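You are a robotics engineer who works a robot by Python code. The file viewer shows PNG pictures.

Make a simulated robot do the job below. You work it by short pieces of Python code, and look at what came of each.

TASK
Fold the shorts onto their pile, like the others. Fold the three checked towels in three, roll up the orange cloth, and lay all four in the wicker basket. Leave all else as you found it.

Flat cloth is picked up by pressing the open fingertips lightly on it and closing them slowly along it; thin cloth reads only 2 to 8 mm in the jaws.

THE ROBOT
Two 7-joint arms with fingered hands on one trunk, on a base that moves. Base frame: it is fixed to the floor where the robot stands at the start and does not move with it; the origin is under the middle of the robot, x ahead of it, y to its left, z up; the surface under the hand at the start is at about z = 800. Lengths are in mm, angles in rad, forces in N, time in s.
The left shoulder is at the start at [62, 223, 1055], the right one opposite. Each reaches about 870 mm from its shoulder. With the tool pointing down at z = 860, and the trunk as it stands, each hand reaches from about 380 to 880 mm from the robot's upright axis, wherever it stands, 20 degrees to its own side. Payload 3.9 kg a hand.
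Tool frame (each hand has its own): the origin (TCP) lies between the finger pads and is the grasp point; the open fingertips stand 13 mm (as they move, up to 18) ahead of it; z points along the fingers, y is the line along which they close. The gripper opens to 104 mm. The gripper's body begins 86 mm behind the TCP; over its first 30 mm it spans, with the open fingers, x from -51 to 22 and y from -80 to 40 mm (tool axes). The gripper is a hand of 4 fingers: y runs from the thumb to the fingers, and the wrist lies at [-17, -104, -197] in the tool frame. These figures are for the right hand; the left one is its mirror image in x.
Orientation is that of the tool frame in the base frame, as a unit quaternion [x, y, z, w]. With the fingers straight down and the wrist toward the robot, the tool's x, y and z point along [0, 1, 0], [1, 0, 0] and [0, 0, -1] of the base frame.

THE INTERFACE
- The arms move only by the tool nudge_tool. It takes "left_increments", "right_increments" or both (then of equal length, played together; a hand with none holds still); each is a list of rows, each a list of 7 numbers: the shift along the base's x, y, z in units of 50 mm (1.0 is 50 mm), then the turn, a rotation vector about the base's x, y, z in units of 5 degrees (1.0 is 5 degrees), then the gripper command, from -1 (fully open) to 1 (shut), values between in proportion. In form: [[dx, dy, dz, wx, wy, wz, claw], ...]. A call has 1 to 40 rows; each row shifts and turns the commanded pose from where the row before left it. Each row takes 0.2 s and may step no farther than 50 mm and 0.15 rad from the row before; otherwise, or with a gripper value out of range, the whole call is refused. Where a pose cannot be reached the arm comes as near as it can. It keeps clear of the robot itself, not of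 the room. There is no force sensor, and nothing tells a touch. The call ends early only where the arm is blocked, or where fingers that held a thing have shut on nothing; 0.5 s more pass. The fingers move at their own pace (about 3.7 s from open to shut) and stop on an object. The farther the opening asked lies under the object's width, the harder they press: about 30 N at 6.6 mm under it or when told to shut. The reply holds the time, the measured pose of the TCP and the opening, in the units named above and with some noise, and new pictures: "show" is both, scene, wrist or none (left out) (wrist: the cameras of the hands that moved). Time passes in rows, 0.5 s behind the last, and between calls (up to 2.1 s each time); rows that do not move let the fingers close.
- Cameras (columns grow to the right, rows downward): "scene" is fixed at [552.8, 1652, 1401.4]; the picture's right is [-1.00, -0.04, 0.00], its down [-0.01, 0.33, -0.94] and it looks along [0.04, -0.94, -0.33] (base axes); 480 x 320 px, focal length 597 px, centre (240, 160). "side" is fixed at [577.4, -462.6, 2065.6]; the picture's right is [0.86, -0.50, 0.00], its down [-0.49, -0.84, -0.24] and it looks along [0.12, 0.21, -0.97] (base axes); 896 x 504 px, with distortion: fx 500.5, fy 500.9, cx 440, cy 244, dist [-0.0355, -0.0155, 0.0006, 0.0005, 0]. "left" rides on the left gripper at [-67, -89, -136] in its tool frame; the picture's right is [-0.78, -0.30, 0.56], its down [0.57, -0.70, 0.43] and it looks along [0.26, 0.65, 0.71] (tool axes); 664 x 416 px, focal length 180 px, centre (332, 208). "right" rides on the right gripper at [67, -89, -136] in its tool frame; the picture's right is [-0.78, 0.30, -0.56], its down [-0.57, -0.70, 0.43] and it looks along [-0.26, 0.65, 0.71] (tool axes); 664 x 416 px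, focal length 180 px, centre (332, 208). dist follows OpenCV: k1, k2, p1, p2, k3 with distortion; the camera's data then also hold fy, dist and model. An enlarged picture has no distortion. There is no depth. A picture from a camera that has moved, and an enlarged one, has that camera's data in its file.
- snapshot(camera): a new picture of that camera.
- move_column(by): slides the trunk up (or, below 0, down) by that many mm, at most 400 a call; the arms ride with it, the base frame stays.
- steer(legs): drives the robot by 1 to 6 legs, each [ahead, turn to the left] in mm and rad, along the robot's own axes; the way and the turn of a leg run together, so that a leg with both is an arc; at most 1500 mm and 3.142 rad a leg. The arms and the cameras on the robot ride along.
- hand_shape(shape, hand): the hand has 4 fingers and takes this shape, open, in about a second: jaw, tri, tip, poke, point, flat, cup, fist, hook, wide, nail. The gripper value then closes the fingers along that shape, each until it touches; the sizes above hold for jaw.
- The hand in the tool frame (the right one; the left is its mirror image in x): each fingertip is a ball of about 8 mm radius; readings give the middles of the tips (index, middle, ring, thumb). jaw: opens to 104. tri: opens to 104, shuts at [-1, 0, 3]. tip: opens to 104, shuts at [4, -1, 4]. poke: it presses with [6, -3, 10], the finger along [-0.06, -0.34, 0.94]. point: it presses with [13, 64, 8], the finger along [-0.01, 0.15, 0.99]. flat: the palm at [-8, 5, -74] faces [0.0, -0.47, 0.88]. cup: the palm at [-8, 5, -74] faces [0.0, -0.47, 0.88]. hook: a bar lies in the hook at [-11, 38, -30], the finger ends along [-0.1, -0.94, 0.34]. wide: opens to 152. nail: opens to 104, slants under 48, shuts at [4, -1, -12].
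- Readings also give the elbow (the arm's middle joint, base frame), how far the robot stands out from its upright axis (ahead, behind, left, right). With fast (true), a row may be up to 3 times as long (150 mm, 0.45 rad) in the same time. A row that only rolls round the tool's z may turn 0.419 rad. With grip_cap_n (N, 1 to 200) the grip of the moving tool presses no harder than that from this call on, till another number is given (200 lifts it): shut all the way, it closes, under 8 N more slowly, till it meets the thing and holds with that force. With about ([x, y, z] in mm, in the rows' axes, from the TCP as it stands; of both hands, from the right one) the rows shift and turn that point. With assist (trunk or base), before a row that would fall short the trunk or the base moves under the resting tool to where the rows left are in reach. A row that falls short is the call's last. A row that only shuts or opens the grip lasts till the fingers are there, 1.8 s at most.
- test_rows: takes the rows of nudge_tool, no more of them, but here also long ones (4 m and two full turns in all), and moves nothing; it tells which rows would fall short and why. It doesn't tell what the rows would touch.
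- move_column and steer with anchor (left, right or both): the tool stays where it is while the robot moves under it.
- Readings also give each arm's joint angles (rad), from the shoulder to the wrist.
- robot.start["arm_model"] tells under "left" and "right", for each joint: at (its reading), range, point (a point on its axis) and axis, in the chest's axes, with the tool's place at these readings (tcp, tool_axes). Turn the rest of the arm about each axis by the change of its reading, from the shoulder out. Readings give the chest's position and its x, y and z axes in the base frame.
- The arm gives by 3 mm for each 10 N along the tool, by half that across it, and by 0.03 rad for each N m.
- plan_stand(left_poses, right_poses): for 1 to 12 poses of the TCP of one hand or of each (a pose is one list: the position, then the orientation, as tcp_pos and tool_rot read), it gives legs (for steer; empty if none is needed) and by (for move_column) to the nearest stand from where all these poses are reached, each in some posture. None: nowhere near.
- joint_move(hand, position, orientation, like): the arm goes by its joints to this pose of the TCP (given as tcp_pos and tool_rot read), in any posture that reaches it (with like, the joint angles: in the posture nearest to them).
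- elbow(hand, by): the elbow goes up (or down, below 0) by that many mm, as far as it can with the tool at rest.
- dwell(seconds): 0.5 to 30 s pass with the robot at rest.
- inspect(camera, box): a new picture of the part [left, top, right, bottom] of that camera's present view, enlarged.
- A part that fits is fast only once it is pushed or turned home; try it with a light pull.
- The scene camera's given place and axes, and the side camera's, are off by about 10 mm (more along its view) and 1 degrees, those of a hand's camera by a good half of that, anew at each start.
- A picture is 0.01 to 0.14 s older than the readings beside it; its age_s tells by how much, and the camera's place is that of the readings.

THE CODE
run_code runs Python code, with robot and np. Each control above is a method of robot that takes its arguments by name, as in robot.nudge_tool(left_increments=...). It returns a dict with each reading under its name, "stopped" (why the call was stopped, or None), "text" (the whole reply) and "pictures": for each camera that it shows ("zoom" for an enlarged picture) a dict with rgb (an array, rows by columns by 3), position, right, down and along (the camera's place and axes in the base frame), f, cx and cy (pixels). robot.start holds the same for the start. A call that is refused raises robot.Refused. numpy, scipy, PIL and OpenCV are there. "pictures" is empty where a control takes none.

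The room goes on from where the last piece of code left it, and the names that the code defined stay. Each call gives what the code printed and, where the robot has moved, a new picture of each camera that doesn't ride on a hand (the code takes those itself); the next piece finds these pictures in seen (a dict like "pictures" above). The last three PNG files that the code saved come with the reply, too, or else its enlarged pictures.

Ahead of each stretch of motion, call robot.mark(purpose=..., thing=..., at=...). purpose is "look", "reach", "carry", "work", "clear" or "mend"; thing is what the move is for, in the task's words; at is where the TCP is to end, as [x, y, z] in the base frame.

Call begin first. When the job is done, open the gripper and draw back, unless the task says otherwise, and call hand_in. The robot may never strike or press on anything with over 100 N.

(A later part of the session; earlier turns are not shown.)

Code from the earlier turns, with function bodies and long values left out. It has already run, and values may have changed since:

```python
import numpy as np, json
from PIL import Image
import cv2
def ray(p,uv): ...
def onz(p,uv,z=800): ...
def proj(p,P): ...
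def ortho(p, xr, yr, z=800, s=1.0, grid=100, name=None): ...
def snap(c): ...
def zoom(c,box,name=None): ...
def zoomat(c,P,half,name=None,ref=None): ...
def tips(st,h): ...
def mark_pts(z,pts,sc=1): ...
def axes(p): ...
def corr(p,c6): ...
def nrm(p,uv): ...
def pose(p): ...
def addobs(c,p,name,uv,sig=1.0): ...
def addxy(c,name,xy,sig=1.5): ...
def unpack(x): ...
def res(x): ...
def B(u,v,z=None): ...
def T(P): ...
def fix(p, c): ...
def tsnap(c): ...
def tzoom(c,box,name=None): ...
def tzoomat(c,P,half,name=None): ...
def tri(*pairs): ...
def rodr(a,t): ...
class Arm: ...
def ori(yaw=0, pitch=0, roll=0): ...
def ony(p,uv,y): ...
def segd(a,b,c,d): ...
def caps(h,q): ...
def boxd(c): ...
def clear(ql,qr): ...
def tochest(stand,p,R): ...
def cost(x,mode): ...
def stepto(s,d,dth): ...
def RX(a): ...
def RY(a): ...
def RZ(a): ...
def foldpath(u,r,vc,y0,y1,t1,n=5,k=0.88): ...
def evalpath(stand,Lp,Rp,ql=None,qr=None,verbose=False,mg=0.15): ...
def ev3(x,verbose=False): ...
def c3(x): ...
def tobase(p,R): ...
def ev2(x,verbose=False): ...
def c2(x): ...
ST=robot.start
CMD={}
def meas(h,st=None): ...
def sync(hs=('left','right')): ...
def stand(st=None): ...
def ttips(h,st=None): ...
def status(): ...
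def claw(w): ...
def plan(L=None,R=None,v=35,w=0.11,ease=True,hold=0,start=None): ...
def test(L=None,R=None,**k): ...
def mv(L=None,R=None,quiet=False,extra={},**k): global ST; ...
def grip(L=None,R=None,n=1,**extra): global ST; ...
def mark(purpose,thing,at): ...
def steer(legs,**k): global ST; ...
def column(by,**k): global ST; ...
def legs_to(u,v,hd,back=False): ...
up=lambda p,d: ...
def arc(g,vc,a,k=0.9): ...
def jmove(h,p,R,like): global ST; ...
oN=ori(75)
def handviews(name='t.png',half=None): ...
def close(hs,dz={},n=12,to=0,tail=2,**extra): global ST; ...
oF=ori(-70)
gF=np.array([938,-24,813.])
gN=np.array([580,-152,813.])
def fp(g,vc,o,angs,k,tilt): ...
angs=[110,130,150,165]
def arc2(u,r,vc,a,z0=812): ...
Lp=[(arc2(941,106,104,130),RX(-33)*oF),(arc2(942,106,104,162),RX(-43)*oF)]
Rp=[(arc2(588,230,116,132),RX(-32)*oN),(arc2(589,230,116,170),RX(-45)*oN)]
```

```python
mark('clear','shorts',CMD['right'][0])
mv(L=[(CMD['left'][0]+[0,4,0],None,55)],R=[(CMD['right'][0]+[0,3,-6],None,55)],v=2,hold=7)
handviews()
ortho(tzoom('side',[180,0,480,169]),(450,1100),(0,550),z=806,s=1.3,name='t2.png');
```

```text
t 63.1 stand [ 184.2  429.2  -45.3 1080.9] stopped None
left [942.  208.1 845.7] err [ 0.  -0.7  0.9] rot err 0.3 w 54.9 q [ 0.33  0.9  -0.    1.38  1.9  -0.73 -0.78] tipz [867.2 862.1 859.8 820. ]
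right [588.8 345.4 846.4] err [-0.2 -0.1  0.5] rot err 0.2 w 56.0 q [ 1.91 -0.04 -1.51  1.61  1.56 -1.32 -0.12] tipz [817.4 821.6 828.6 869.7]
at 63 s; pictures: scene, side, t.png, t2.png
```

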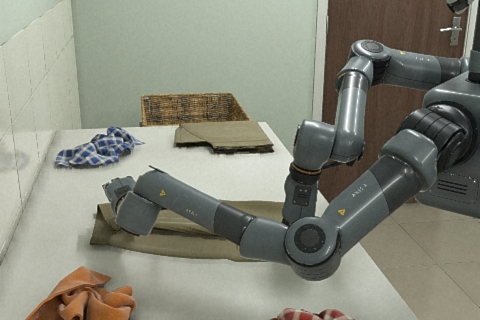

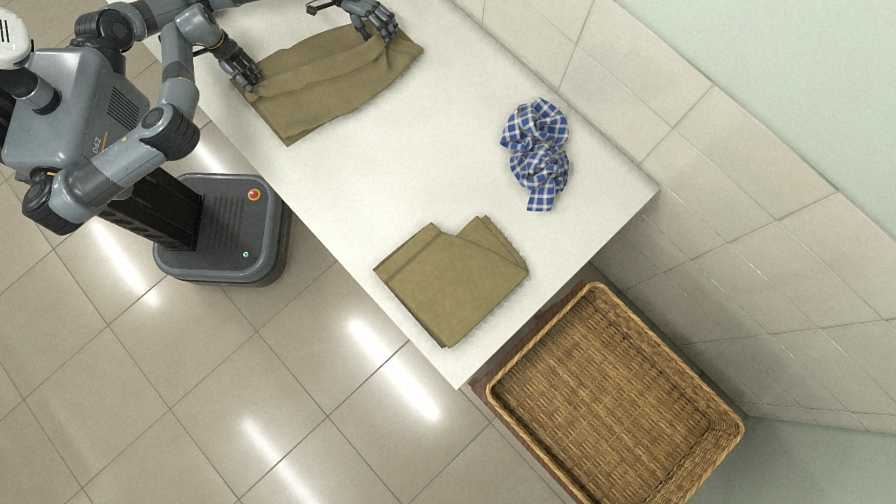

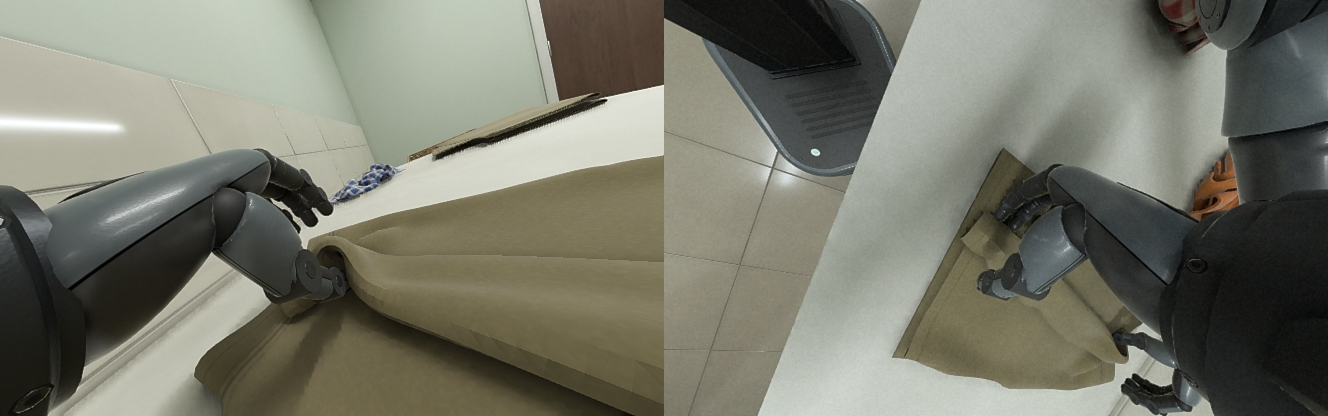

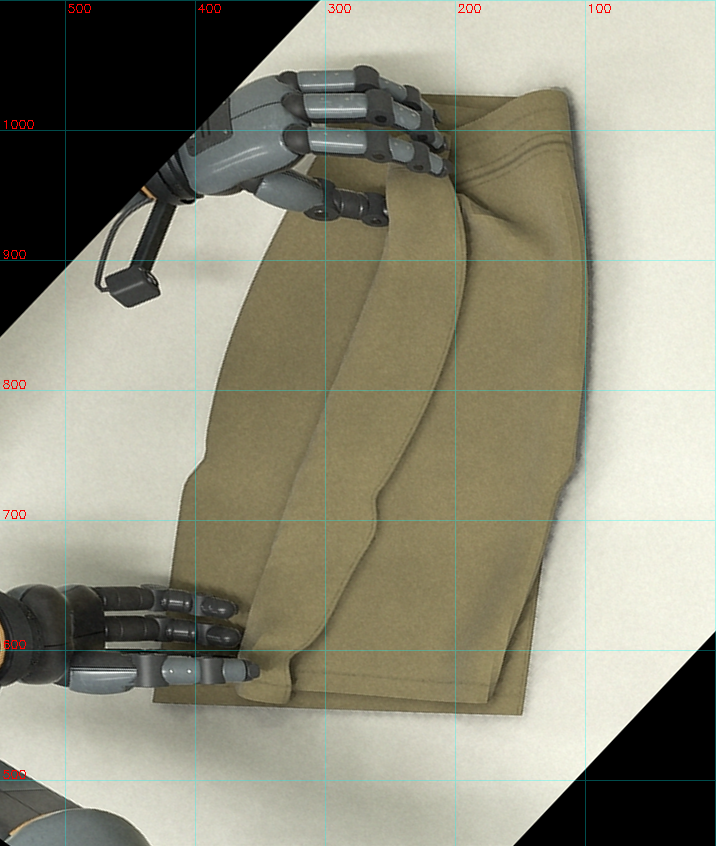

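```python
a=tzoomat('right',[980,220,820],60); b=tzoomat('scene',[980,220,820],45); c=tzoomat('left',[990,220,820],110)
d=tzoomat('side',[980,220,820],75); d=ortho(d,(880,1088),(80,392),z=820,s=2,grid=50)
Image.fromarray(np.vstack([np.hstack([a['rgb'],cv2.resize(b['rgb'],(624,416))]),np.hstack([c['rgb'],d])])).save('t.png')
print(ttips('left'),ttips('right'))
```

```text
[[944.663 178.905 867.155]
 [964.454 184.235 862.144]
 [985.225 192.406 859.814]
 [929.136 231.054 820.037]] [[588.608 368.336 817.353]
 [609.085 364.318 821.637]
 [630.268 362.859 828.594]
 [579.273 318.586 869.671]]
at 63 s; pictures: t.png
```

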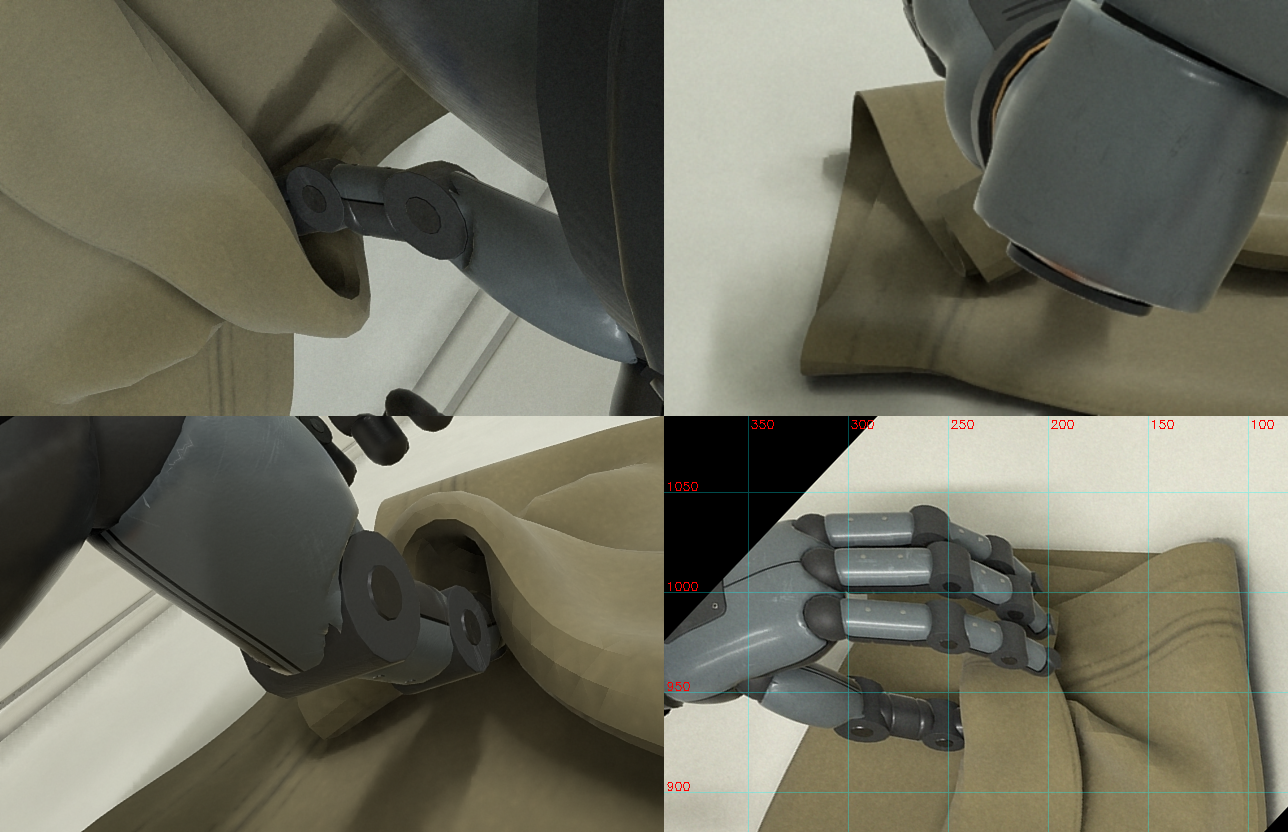

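```python
Lp=[([950,215,842],RX(-22)*oF,80),([958,213,825],RX(2)*oF,80),([965,270,824],),([972,350,826],),([972,385,880],)]
Rp=[([587,340,838],RX(-22)*oN,60),([590,332,820],RX(3)*oN,60),([590,390,819],),([590,455,820],),([590,465,880],)]
test(L=Lp,R=Rp,v=15,w=0.09)
```

```text
25 rows: every row is in reach
left fingertips at the last pose, as now bent (base frame): [[874.0, 555.0, 876.0], [891.0, 566.0, 876.0], [910.0, 578.0, 880.0], [844.0, 620.0, 879.0]]
right fingertips at the last pose, as now bent (base frame): [[464.0, 619.0, 878.0], [485.0, 619.0, 878.0], [507.0, 617.0, 882.0], [471.0, 547.0, 876.0]]
at 63 s; pictures: scene, side
```

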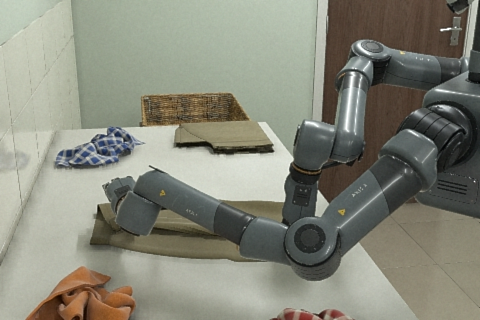

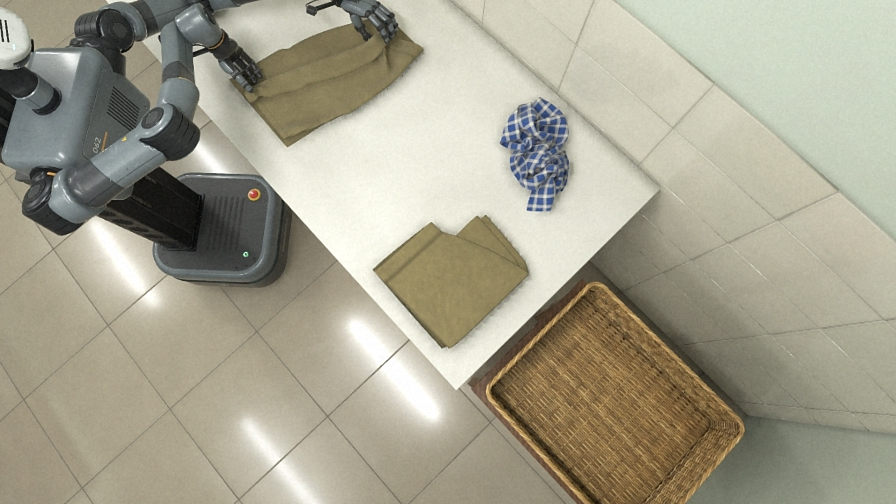

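```python
mark('work','shorts',Lp[3][0])
mv(L=Lp[:3],R=Rp[:3],v=15,w=0.09)
handviews()
ortho(tzoom('side',[180,0,480,169]),(450,1100),(0,550),z=806,s=1.3,name='t2.png');
```

```text
t 66.5 stand [ 184.1  429.2  -45.3 1081.5] stopped None
left [964.7 269.9 825. ] err [-0.3 -0.1  1. ] rot err 0.1 w 79.5 q [ 0.67  1.15 -0.48  1.33  1.43 -1.08 -0.31] tipz [819.6 819.6 824.1 823.4]
right [589.8 389.6 819.1] err [-0.2 -0.4  0.1] rot err 0.3 w 59.9 q [ 1.44  0.22 -1.37  1.74  1.68 -0.86 -0.41] tipz [816.7 817.  820.9 814.4]
at 67 s; pictures: scene, side, t.png, t2.png
```

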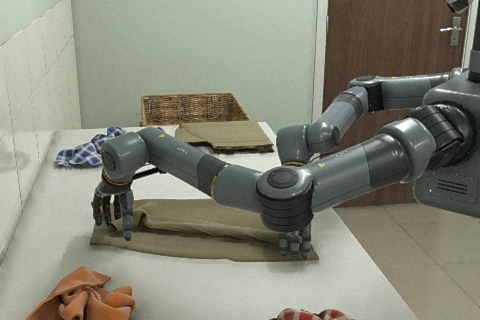

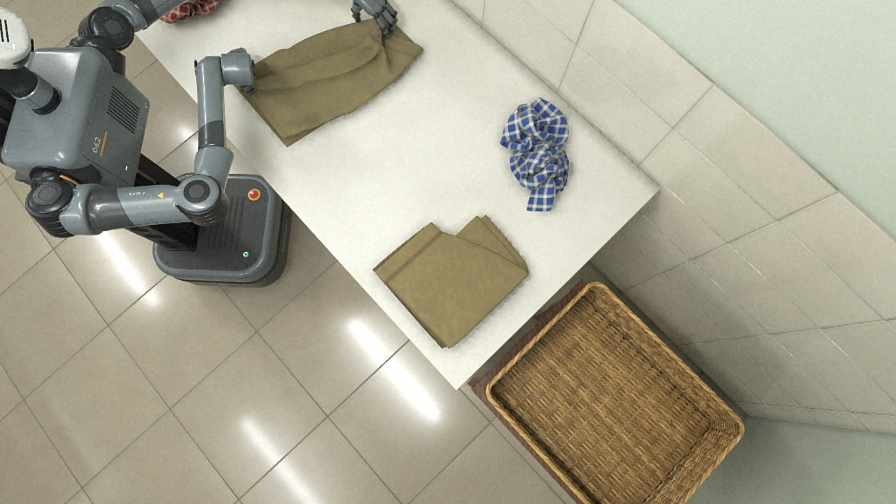

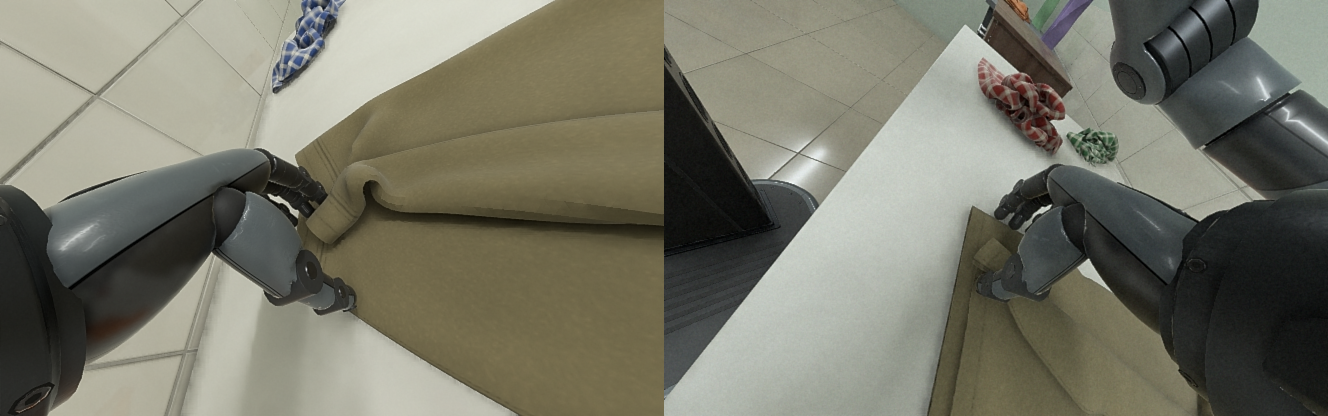

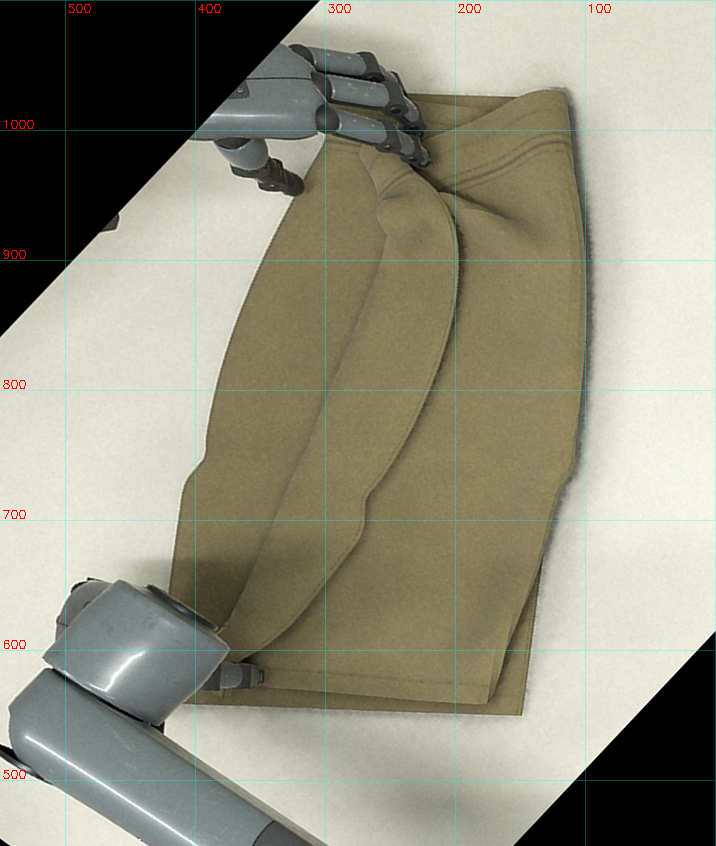

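```python
mv(L=[([957,300,823],),([960,350,823],)],R=[([593,425,819],),([595,465,819],)],v=14)
handviews()
ortho(tzoom('side',[180,0,480,169]),(450,1100),(0,550),z=806,s=1.3,name='t2.png');
```

```text
t 68.6 stand [ 184.2  429.   -45.3 1080.6] stopped None
left [959.9 349.4 823.7] err [-0.1 -0.6  0.7] rot err 0.3 w 79.5 q [ 0.44  1.33 -0.36  1.45  1.59 -1.03 -0.39] tipz [818.2 818.2 822.6 822.2]
right [595.1 465.4 819. ] err [0.1 0.4 0. ] rot err 0.2 w 59.9 q [ 1.49  0.03 -1.39  1.65  1.6  -0.82 -0.28] tipz [816.6 816.9 820.7 813.4]
at 69 s; pictures: scene, side, t.png, t2.png
```

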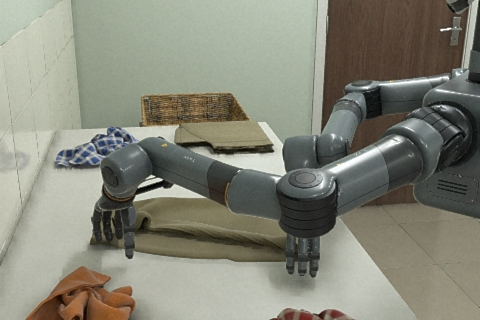

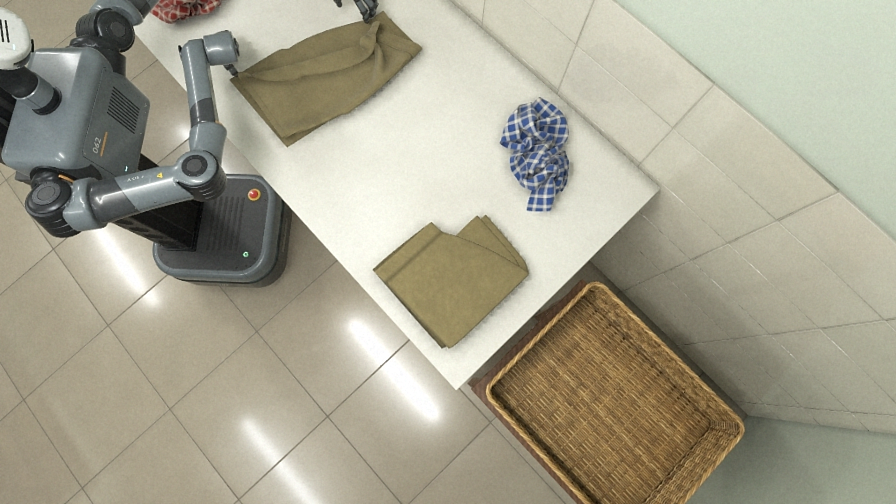

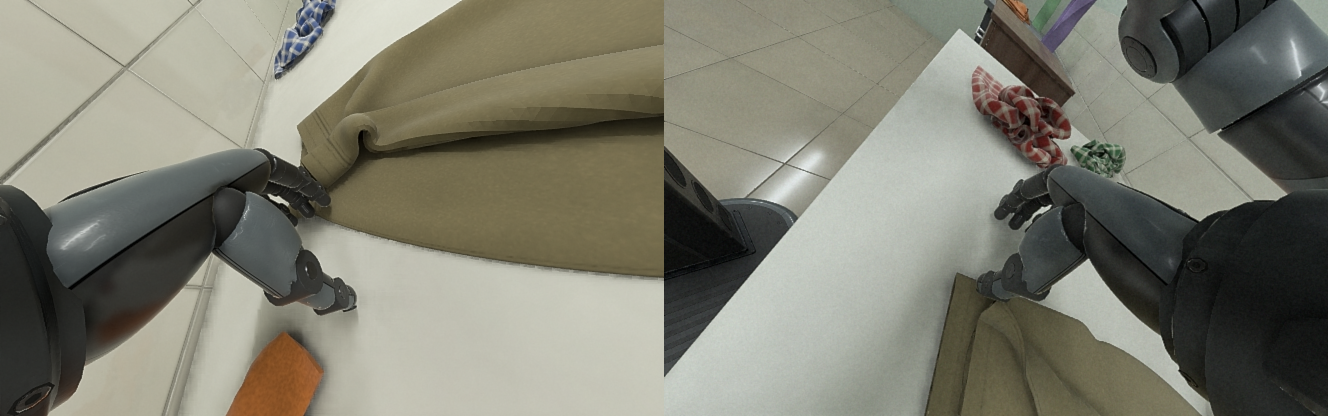

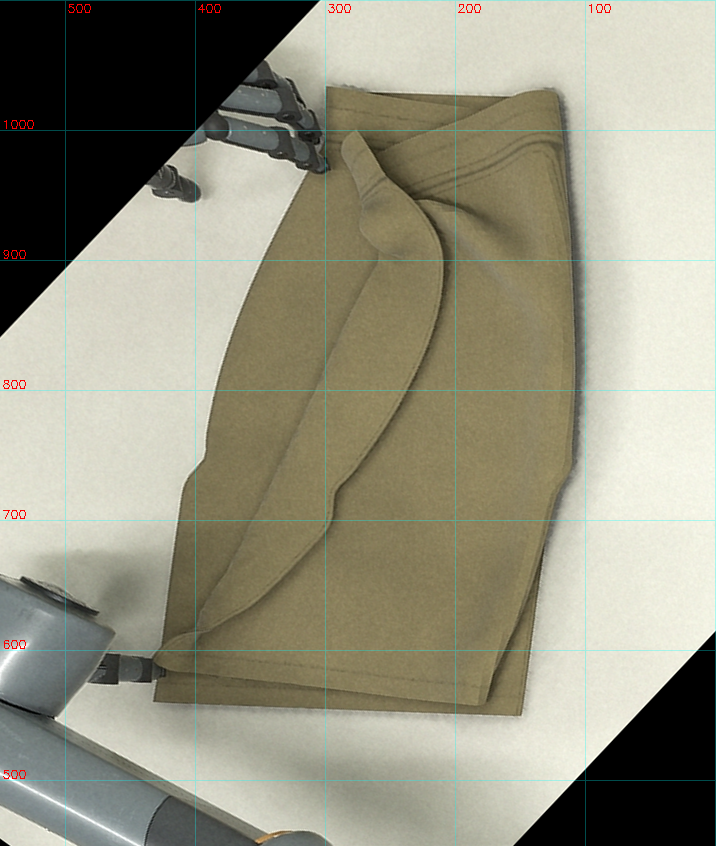

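```python
oS=ori(-85)
Lp=[([945,340,870],None,80),([850,245,865],RX(4)*oS),([838,232,824],),([860,290,823],),([895,400,824],)]
Rp=[([585,475,850],None,60),([570,380,930],ori(55)),([560,250,960],ori(30)),([555,150,970],ori(10)),([555,100,970],ori(0))]
test(L=Lp,R=Rp,v=22)
```

```text
26 rows: every row is in reach
left fingertips at the last pose, as now bent (base frame): [[789.0, 538.0, 818.0], [810.0, 545.0, 818.0], [832.0, 552.0, 822.0], [770.0, 634.0, 826.0]]
right fingertips at the last pose, as now bent (base frame): [[553.0, 238.0, 966.0], [558.0, 217.0, 966.0], [563.0, 196.0, 970.0], [482.0, 212.0, 968.0]]
at 69 s; pictures: scene, side
```

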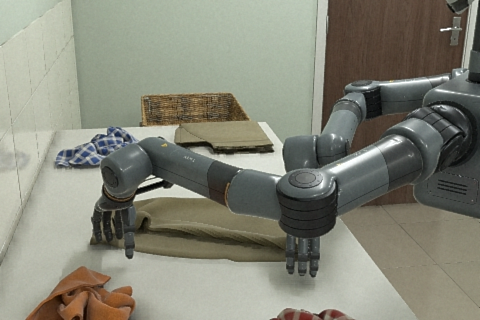

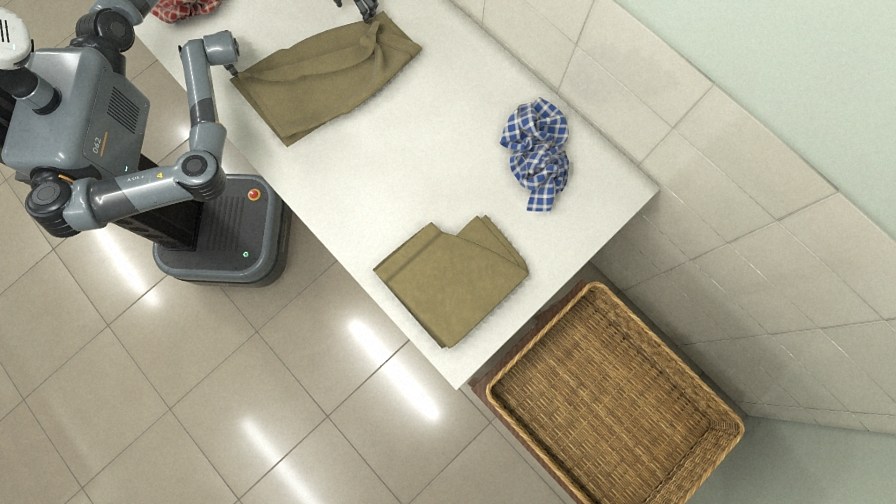

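```python
oS=RX(15)*ori(-88)
Lp=[([945,340,875],None,80),([850,245,870],oS),([838,225,833],)]
Rp=[([585,475,850],None,60),([570,350,940],ori(50)),([555,150,970],ori(10))]
mark('work','shorts',[895,400,833])
mv(L=Lp,R=Rp,v=30)
print(ttips('left'))
handviews()
```

```text
t 73.0 stand [ 184.3  428.8  -45.3 1081.9] stopped None
left [838.1 224.8 833.4] err [ 0.1 -0.2  0.4] rot err 0.1 w 79.5 q [ 0.74  1.15 -0.62  1.65  1.41 -1.32 -0.23] tipz [817.3 817.2 821.5 843.2]
right [555.2 150.3 970.2] err [0.2 0.3 0.2] rot err 0.4 w 59.9 q [ 1.54  0.98 -1.23  2.25  1.34 -1.02  0.74] tipz [965.7 966.2 970.2 966.6]
[[829.022 179.321 817.264]
 [850.615 179.904 817.228]
 [873.599 179.579 821.505]
 [836.422 273.428 843.214]]
at 73 s; pictures: scene, side, t.png
```

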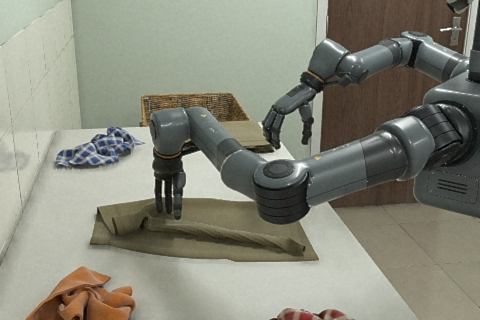

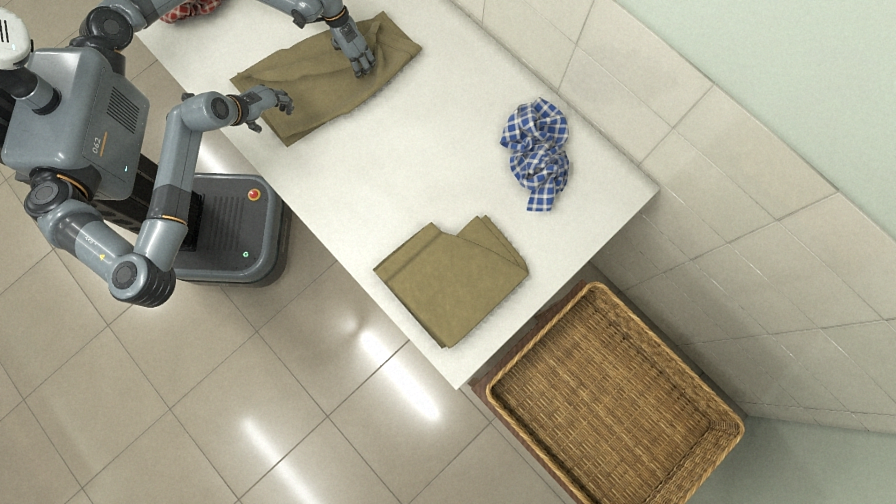

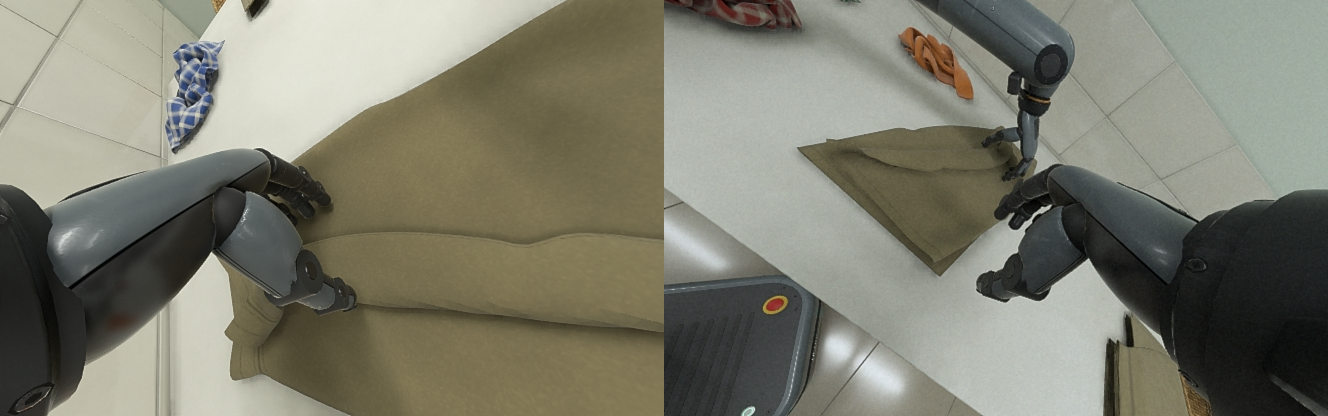

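```python
mv(L=[([842,245,830],),([858,320,830],),([880,415,831],)],v=16)
handviews()
ortho(tzoom('side',[180,0,480,169]),(450,1100),(0,550),z=806,s=1.3,name='t2.png');
```

```text
t 76.2 stand [ 184.4  428.6  -45.3 1080.4] stopped None
left [879.9 414.8 832.1] err [-0.1 -0.2  1.1] rot err 0.2 w 79.5 q [ 0.24  1.61 -0.31  1.72  1.8  -1.15 -0.59] tipz [816.  816.  820.3 841.9]
right [555.2 150.5 970.3] err [0.2 0.5 0.3] rot err 0.4 w 59.9 q [ 1.54  0.98 -1.23  2.25  1.34 -1.02  0.74] tipz [965.8 966.3 970.3 966.7]
at 76 s; pictures: scene, side, t.png, t2.png
```

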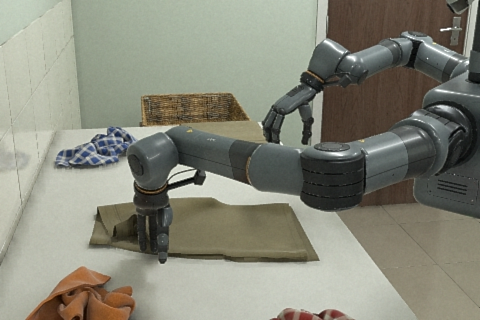

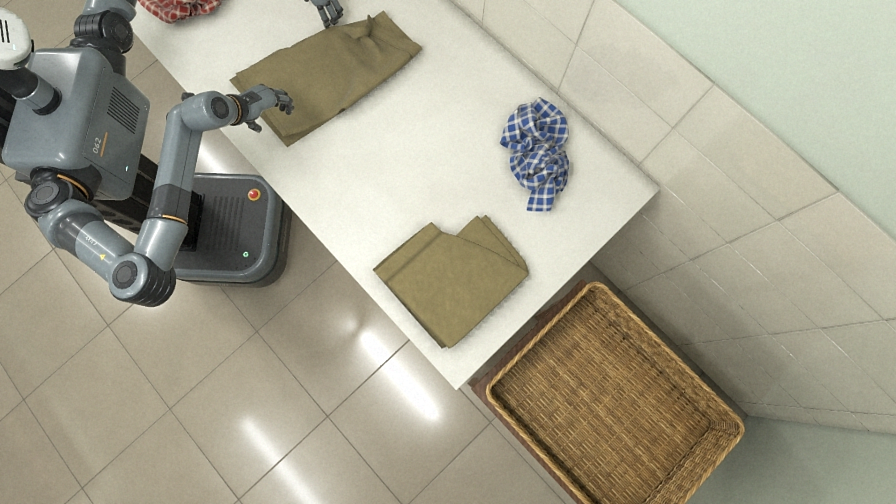

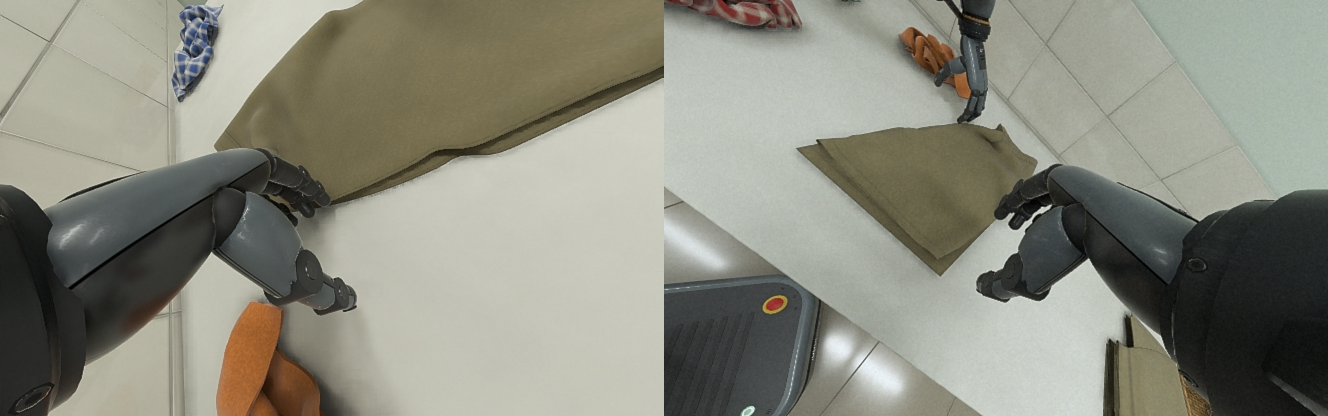

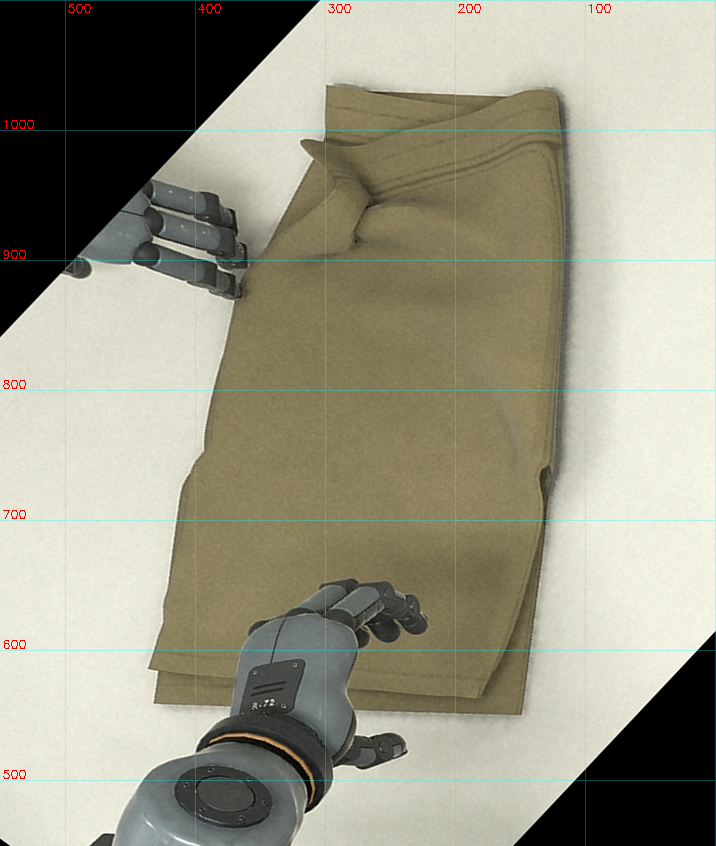

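```python
a=tzoomat('right',[970,280,820],56); b=tzoomat('scene',[975,270,820],40); 
d=tzoomat('side',[970,270,820],75); 
Image.fromarray(np.vstack([np.hstack([a['rgb'],cv2.resize(b['rgb'],(624,416))]),np.pad(d['rgb'],((0,0),(0,1288-896),(0,0)))])).save('t.png')
```

```text
at 76 s; pictures: t.png
```

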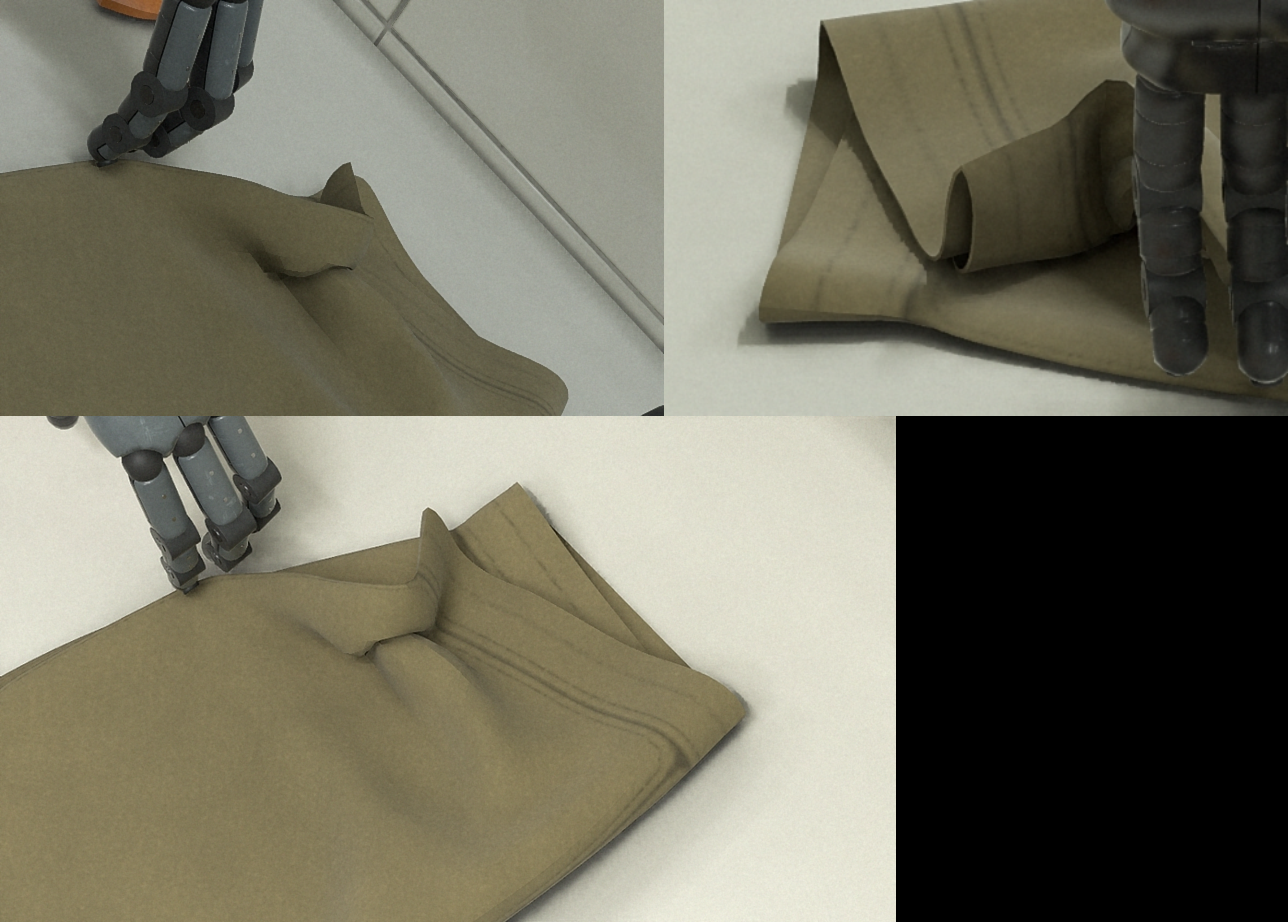

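```python
print(tri((a,(350,163)),(b,(294/1.3,168/1.3)),(d,(428,92))))
print(tri((b,(452/1.3,82/1.3)),(d,(436,195))))
gT=np.array([968,281,829.])
Lp=[([905,400,875],None,50),(gT+[-5,5,45],ori(-55)),(gT,)]
test(L=Lp+[([1012,300,828],RX(-15)*ori(-70))])
```

```text
(array([977.138, 290.829, 842.041]), [2.8, 1.5, 2.4])
(array([937.434, 244.271, 846.133]), [2.6, 2.6])
14 rows: every row is in reach
left fingertips at the last pose, as now bent (base frame): [[938.0, 470.0, 838.0], [956.0, 482.0, 836.0], [975.0, 495.0, 838.0], [895.0, 555.0, 814.0]]
at 76 s; pictures: scene, side
```

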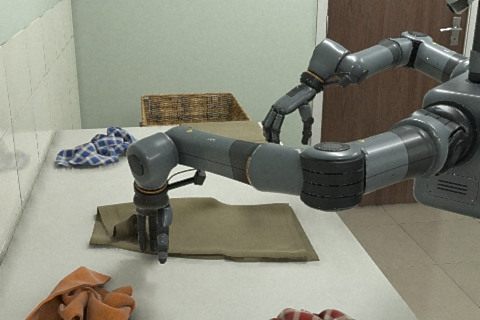

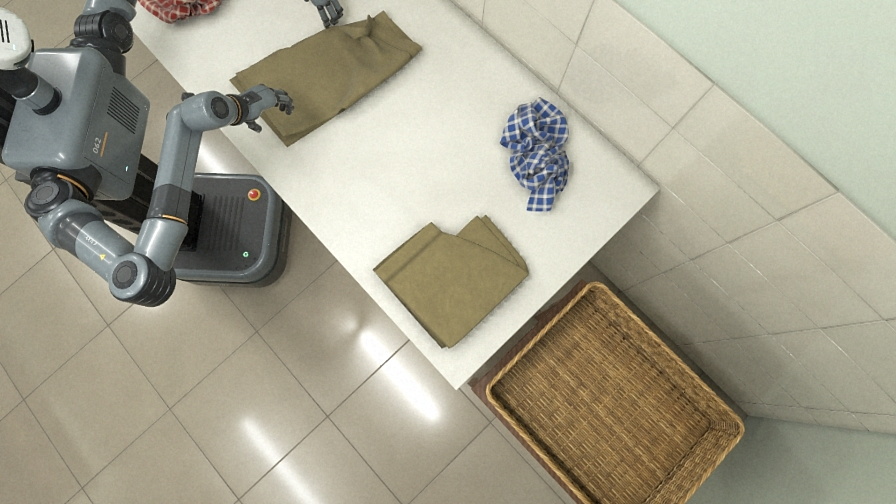

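```python
gT=np.array([964,276,829.])
mark('reach','shorts',gT)
mv(L=[([900,395,878],None,48),(gT+[-5,8,45],ori(-48)),(gT,)],v=28,quiet=True)
close(['left'],n=8)
mark('work','shorts',[1012,290,830])
mv(L=[([990,288,836],RX(-8)*ori(-62)),([1012,290,831],RX(-20)*ori(-78))],v=14,w=0.09)
handviews()
ortho(tzoom('side',[180,0,480,169]),(450,1100),(0,550),z=806,s=1.3,name='t2.png');
```

```text
t 82.7 stand [ 184.1  428.7  -45.3 1081.4] stopped None
left [964.1 276.  829.9] err [0.1 0.  0.9] rot err 0.2 w 4.8 q [ 0.58  1.25 -0.55  1.53  1.17 -0.95  0.29] tipz [825.3 827.  829.1 829. ]
right [555.2 150.7 970.2] err [0.2 0.7 0.2] rot err 0.3 w 59.9 q [ 1.54  0.98 -1.23  2.25  1.34 -1.02  0.74] tipz [965.7 966.3 970.3 966.6]
t 85.1 stand [ 184.1  428.7  -45.3 1081.4] stopped None
left [1012.   289.5  832.1] err [-0.  -0.5  1.1] rot err 0.3 w 1.7 q [ 0.69  1.05 -0.24  0.9   1.84 -1.1  -0.96] tipz [831.7 831.6 831.1 828.6]
right [555.  149.8 970.2] err [ 0.  -0.2  0.2] rot err 0.3 w 59.9 q [ 1.54  0.98 -1.23  2.25  1.34 -1.02  0.74] tipz [965.7 966.3 970.3 966.6]
at 85 s; pictures: scene, side, t.png, t2.png
```

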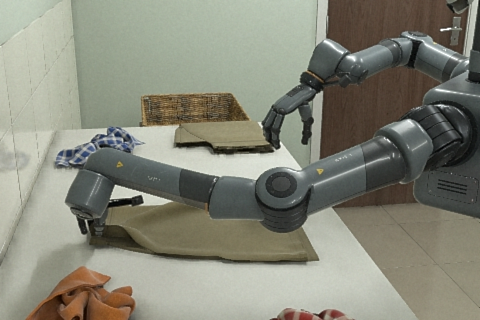

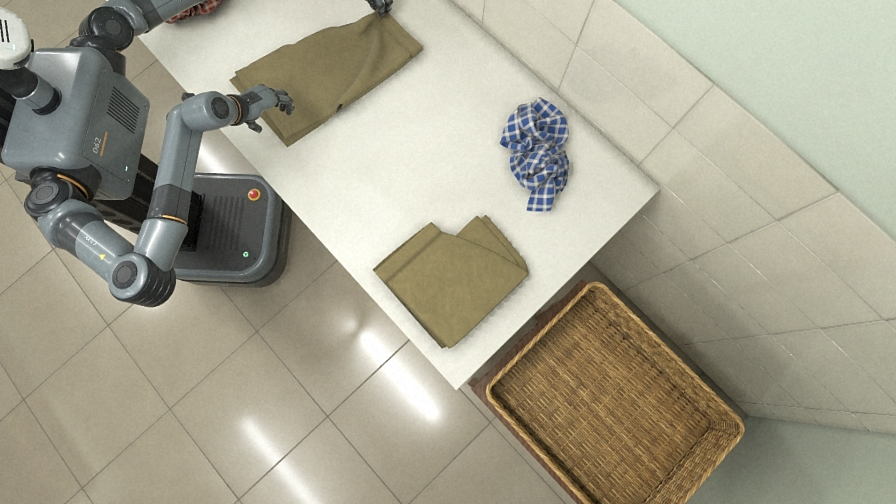

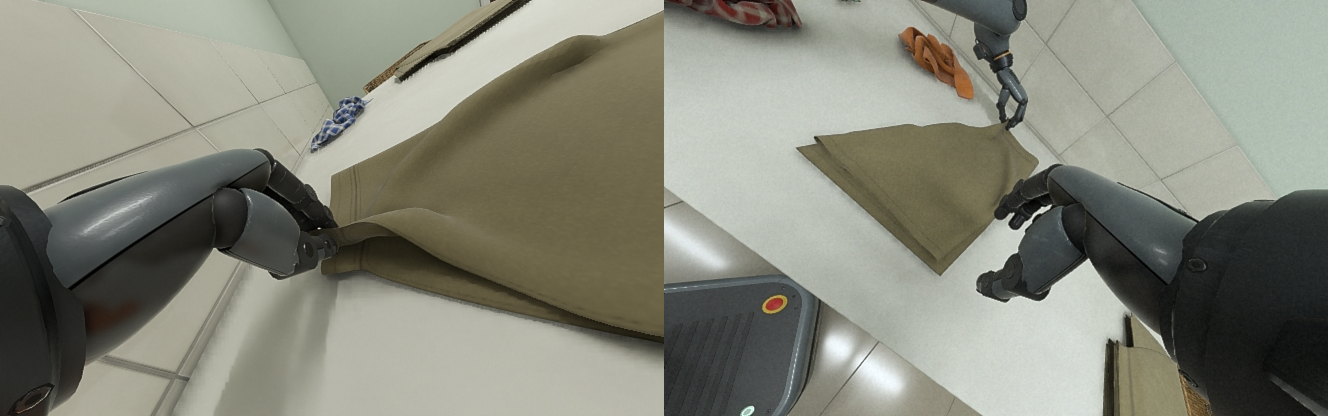

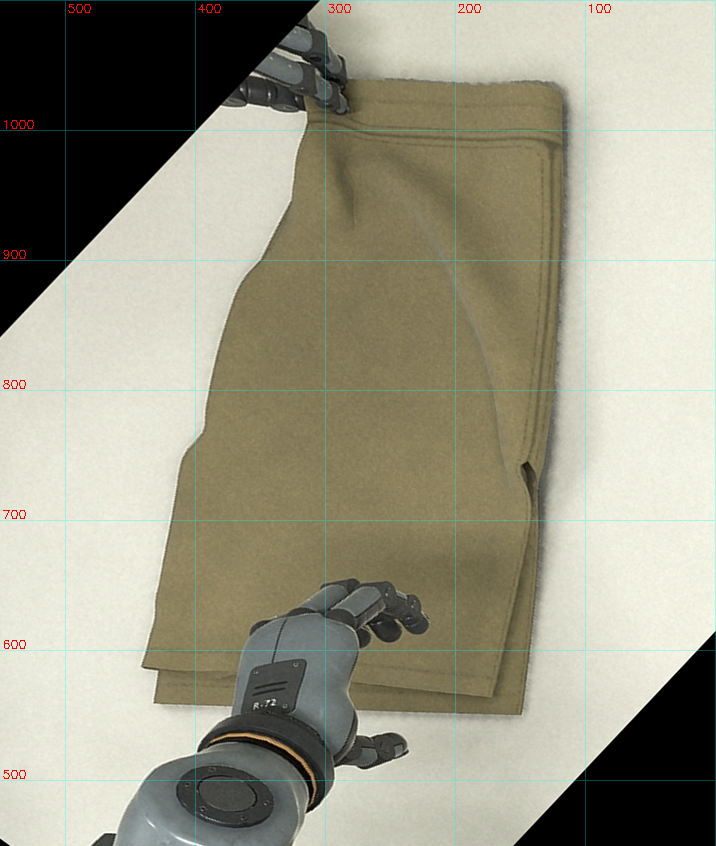

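```python
def R2T(a,l,z,s=None):
    s=s or stand(); return np.array([s[0],s[1],0])+RZ(s[2]).apply([a,l,z])
mark('clear','shorts',R2T(580,280,940))
mv(L=[([1012,296,833],None,36)],v=2,hold=2,quiet=True)
mv(L=[([1010,335,832],),([980,360,890],RX(-8)*ori(-65),70),(R2T(580,280,940),ori(-60))],v=30)
ortho(tzoom('side',[180,0,480,169]),(450,1100),(0,550),z=806,s=1.3,name='t2.png');
qL=np.array(ST['left_joint angles']);qR=np.array(ST['right_joint angles'])
for s in [(300,215,0,1080),(330,215,0,1080),(330,215,0,1150)]:
    print(s)
    Lp=[(np.array([985,280,812.]),ori(-22)),(np.array([900,280,1050.]),ori(-22,20)),(np.array([720,280,1300.]),ori(-22,45))]
    Rp=[(np.array([985,150,812.]),ori(22)),(np.array([900,150,1050.]),ori(22,20)),(np.array([720,150,1300.]),ori(22,45))]
    evalpath(s,Lp,Rp,qL,qR,verbose=True)
```

```text
t 90.6 stand [ 184.3  429.   -45.3 1080. ] stopped None
left [790.8 212.7 941.2] err [-0.2 -0.6  1.2] rot err 0.1 w 69.4 q [ 0.63  1.44 -0.48  2.1   1.25 -1.15  0.57] tipz [936.3 937.6 941.2 938.3]
right [555.1 150.2 970.2] err [0.1 0.2 0.2] rot err 0.4 w 59.9 q [ 1.54  0.98 -1.23  2.25  1.34 -1.02  0.74] tipz [965.6 966.2 970.2 966.7]
(300, 215, 0, 1080)
0 [  0.   0.  28. 210.] [ 0.98  0.69 -0.98  1.56  0.81 -1.08  0.65] [ 1.3   0.85 -1.43  1.59  1.01 -0.83  0.87]
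1 [  0.   0.  59. 194.] [ 1.01  1.   -0.68  2.17  0.81 -1.27  0.89] [ 1.45  1.3  -1.2   2.2   0.92 -0.95  1.14]
2 [420.  29. 164.  73.] [ 1.61 -0.25  0.45  2.1  -1.17 -1.86 -1.06] [ 1.37  0.75 -0.17  2.36  0.87 -1.86  0.91]
(330, 215, 0, 1080)
0 [  0.   0.  28. 212.] [ 0.93  0.75 -0.97  1.7   0.77 -1.11  0.71] [ 1.28  0.92 -1.44  1.73  0.94 -0.85  0.96]
1 [  0.   0.  59. 176.] [ 0.98  1.04 -0.65  2.28  0.81 -1.31  0.94] [ 1.44  1.36 -1.18  2.31  0.91 -0.98  1.19]
2 [ 86. 221.  38.  51.] [ 1.19 -0.25 -0.16  2.36 -0.24 -1.86  0.12] [ 1.33  0.85 -0.26  2.36  0.95 -1.86  1.06]
(330, 215, 0, 1150)
0 [  0.   0.  28. 200.] [ 0.85  0.69 -1.03  1.6   0.67 -0.99  0.72] [ 1.18  0.84 -1.49  1.63  0.8  -0.76  1.01]
1 [  0.   0.  59. 177.] [ 0.82  1.03 -0.74  2.3   0.61 -1.21  0.97] [ 1.28  1.32 -1.25  2.33  0.65 -0.93  1.28]
2 [ 95.  95. -21.  53.] [ 1.02 -0.25 -0.29  2.36 -0.3  -1.86  0.14] [ 1.02 -0.25 -0.29  2.36 -0.3  -1.86  0.14]
at 91 s; pictures: scene, side, t2.png
```

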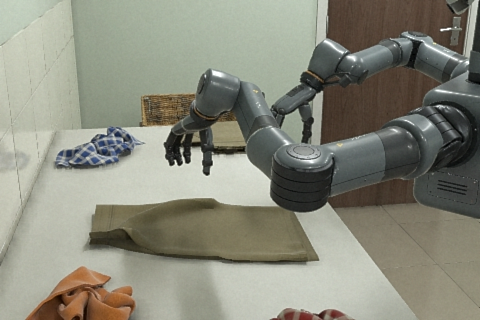

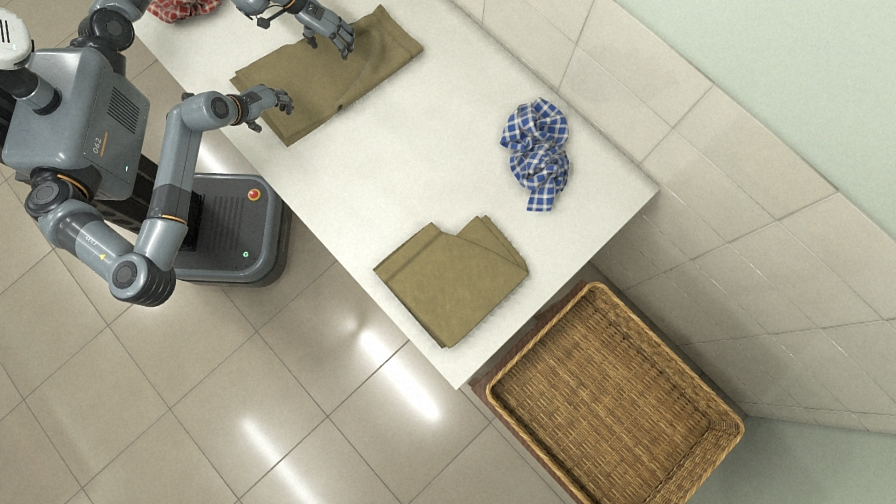

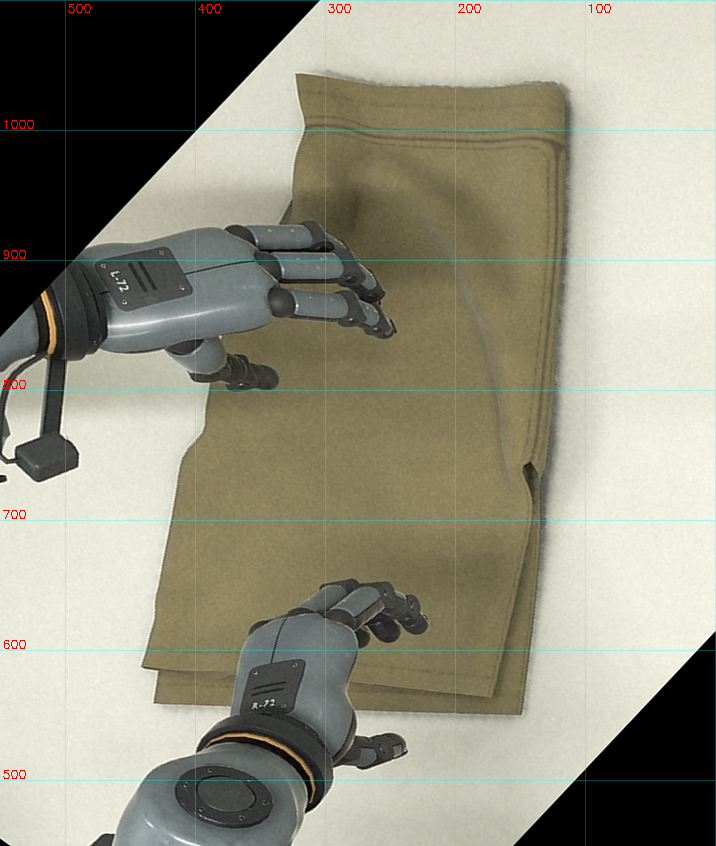

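```python
mark('reach','shorts',[975,215,860])
print(legs_to(290,215,0))
steer(legs_to(290,215,0))
oL=ori(-15,0,-5); oR=ori(15,0,5)
gL=np.array([972,280,812.]); gR=np.array([970,148,812.])
print(oL.apply([[ -67,-89,-136],[35,55,0],[-12,55,3]]),oR.apply([67,-89,-136]))
test(L=[(up(gL,60),oL,88),(gL,),([930,280,930],),([850,280,1050],ori(-15,20,-5))],R=[(up(gR,60),oR,88),(gR,),([930,148,930],),([850,148,1050],ori(15,20,5))])
```

```text
[(0, np.float64(-18.39507505985)), (np.float64(238.72969268652557), 0), (0, np.float64(63.71227545820551))]
t 96.3 stand [ 292.2  211.    -0.6 1079.8] stopped None
left [875.  485.1 941.1] err [0. 0. 0.] rot err 0.0 w 69.4 q [ 0.63  1.44 -0.47  2.1   1.25 -1.15  0.57] tipz [936.3 937.5 941.1 938.1]
right [751.7 274.1 970.3] err [0. 0. 0.] rot err 0.0 w 59.9 q [ 1.54  0.98 -1.23  2.25  1.34 -1.03  0.74] tipz [965.7 966.4 970.4 966.7]
[[-100.174  -29.987  141.322]
 [  62.15    19.444   -3.05 ]
 [  49.964  -26.035   -1.943]] [-100.174   29.987  141.322]
19 rows: every row is in reach
left fingertips at the last pose, as now bent (base frame): [[807.0, 448.0, 1061.0], [810.0, 470.0, 1060.0], [810.0, 492.0, 1062.0], [727.0, 462.0, 1032.0]]
right fingertips at the last pose, as now bent (base frame): [[823.0, 357.0, 1060.0], [833.0, 339.0, 1058.0], [844.0, 319.0, 1060.0], [765.0, 316.0, 1034.0]]
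at 96 s; pictures: scene, side
```

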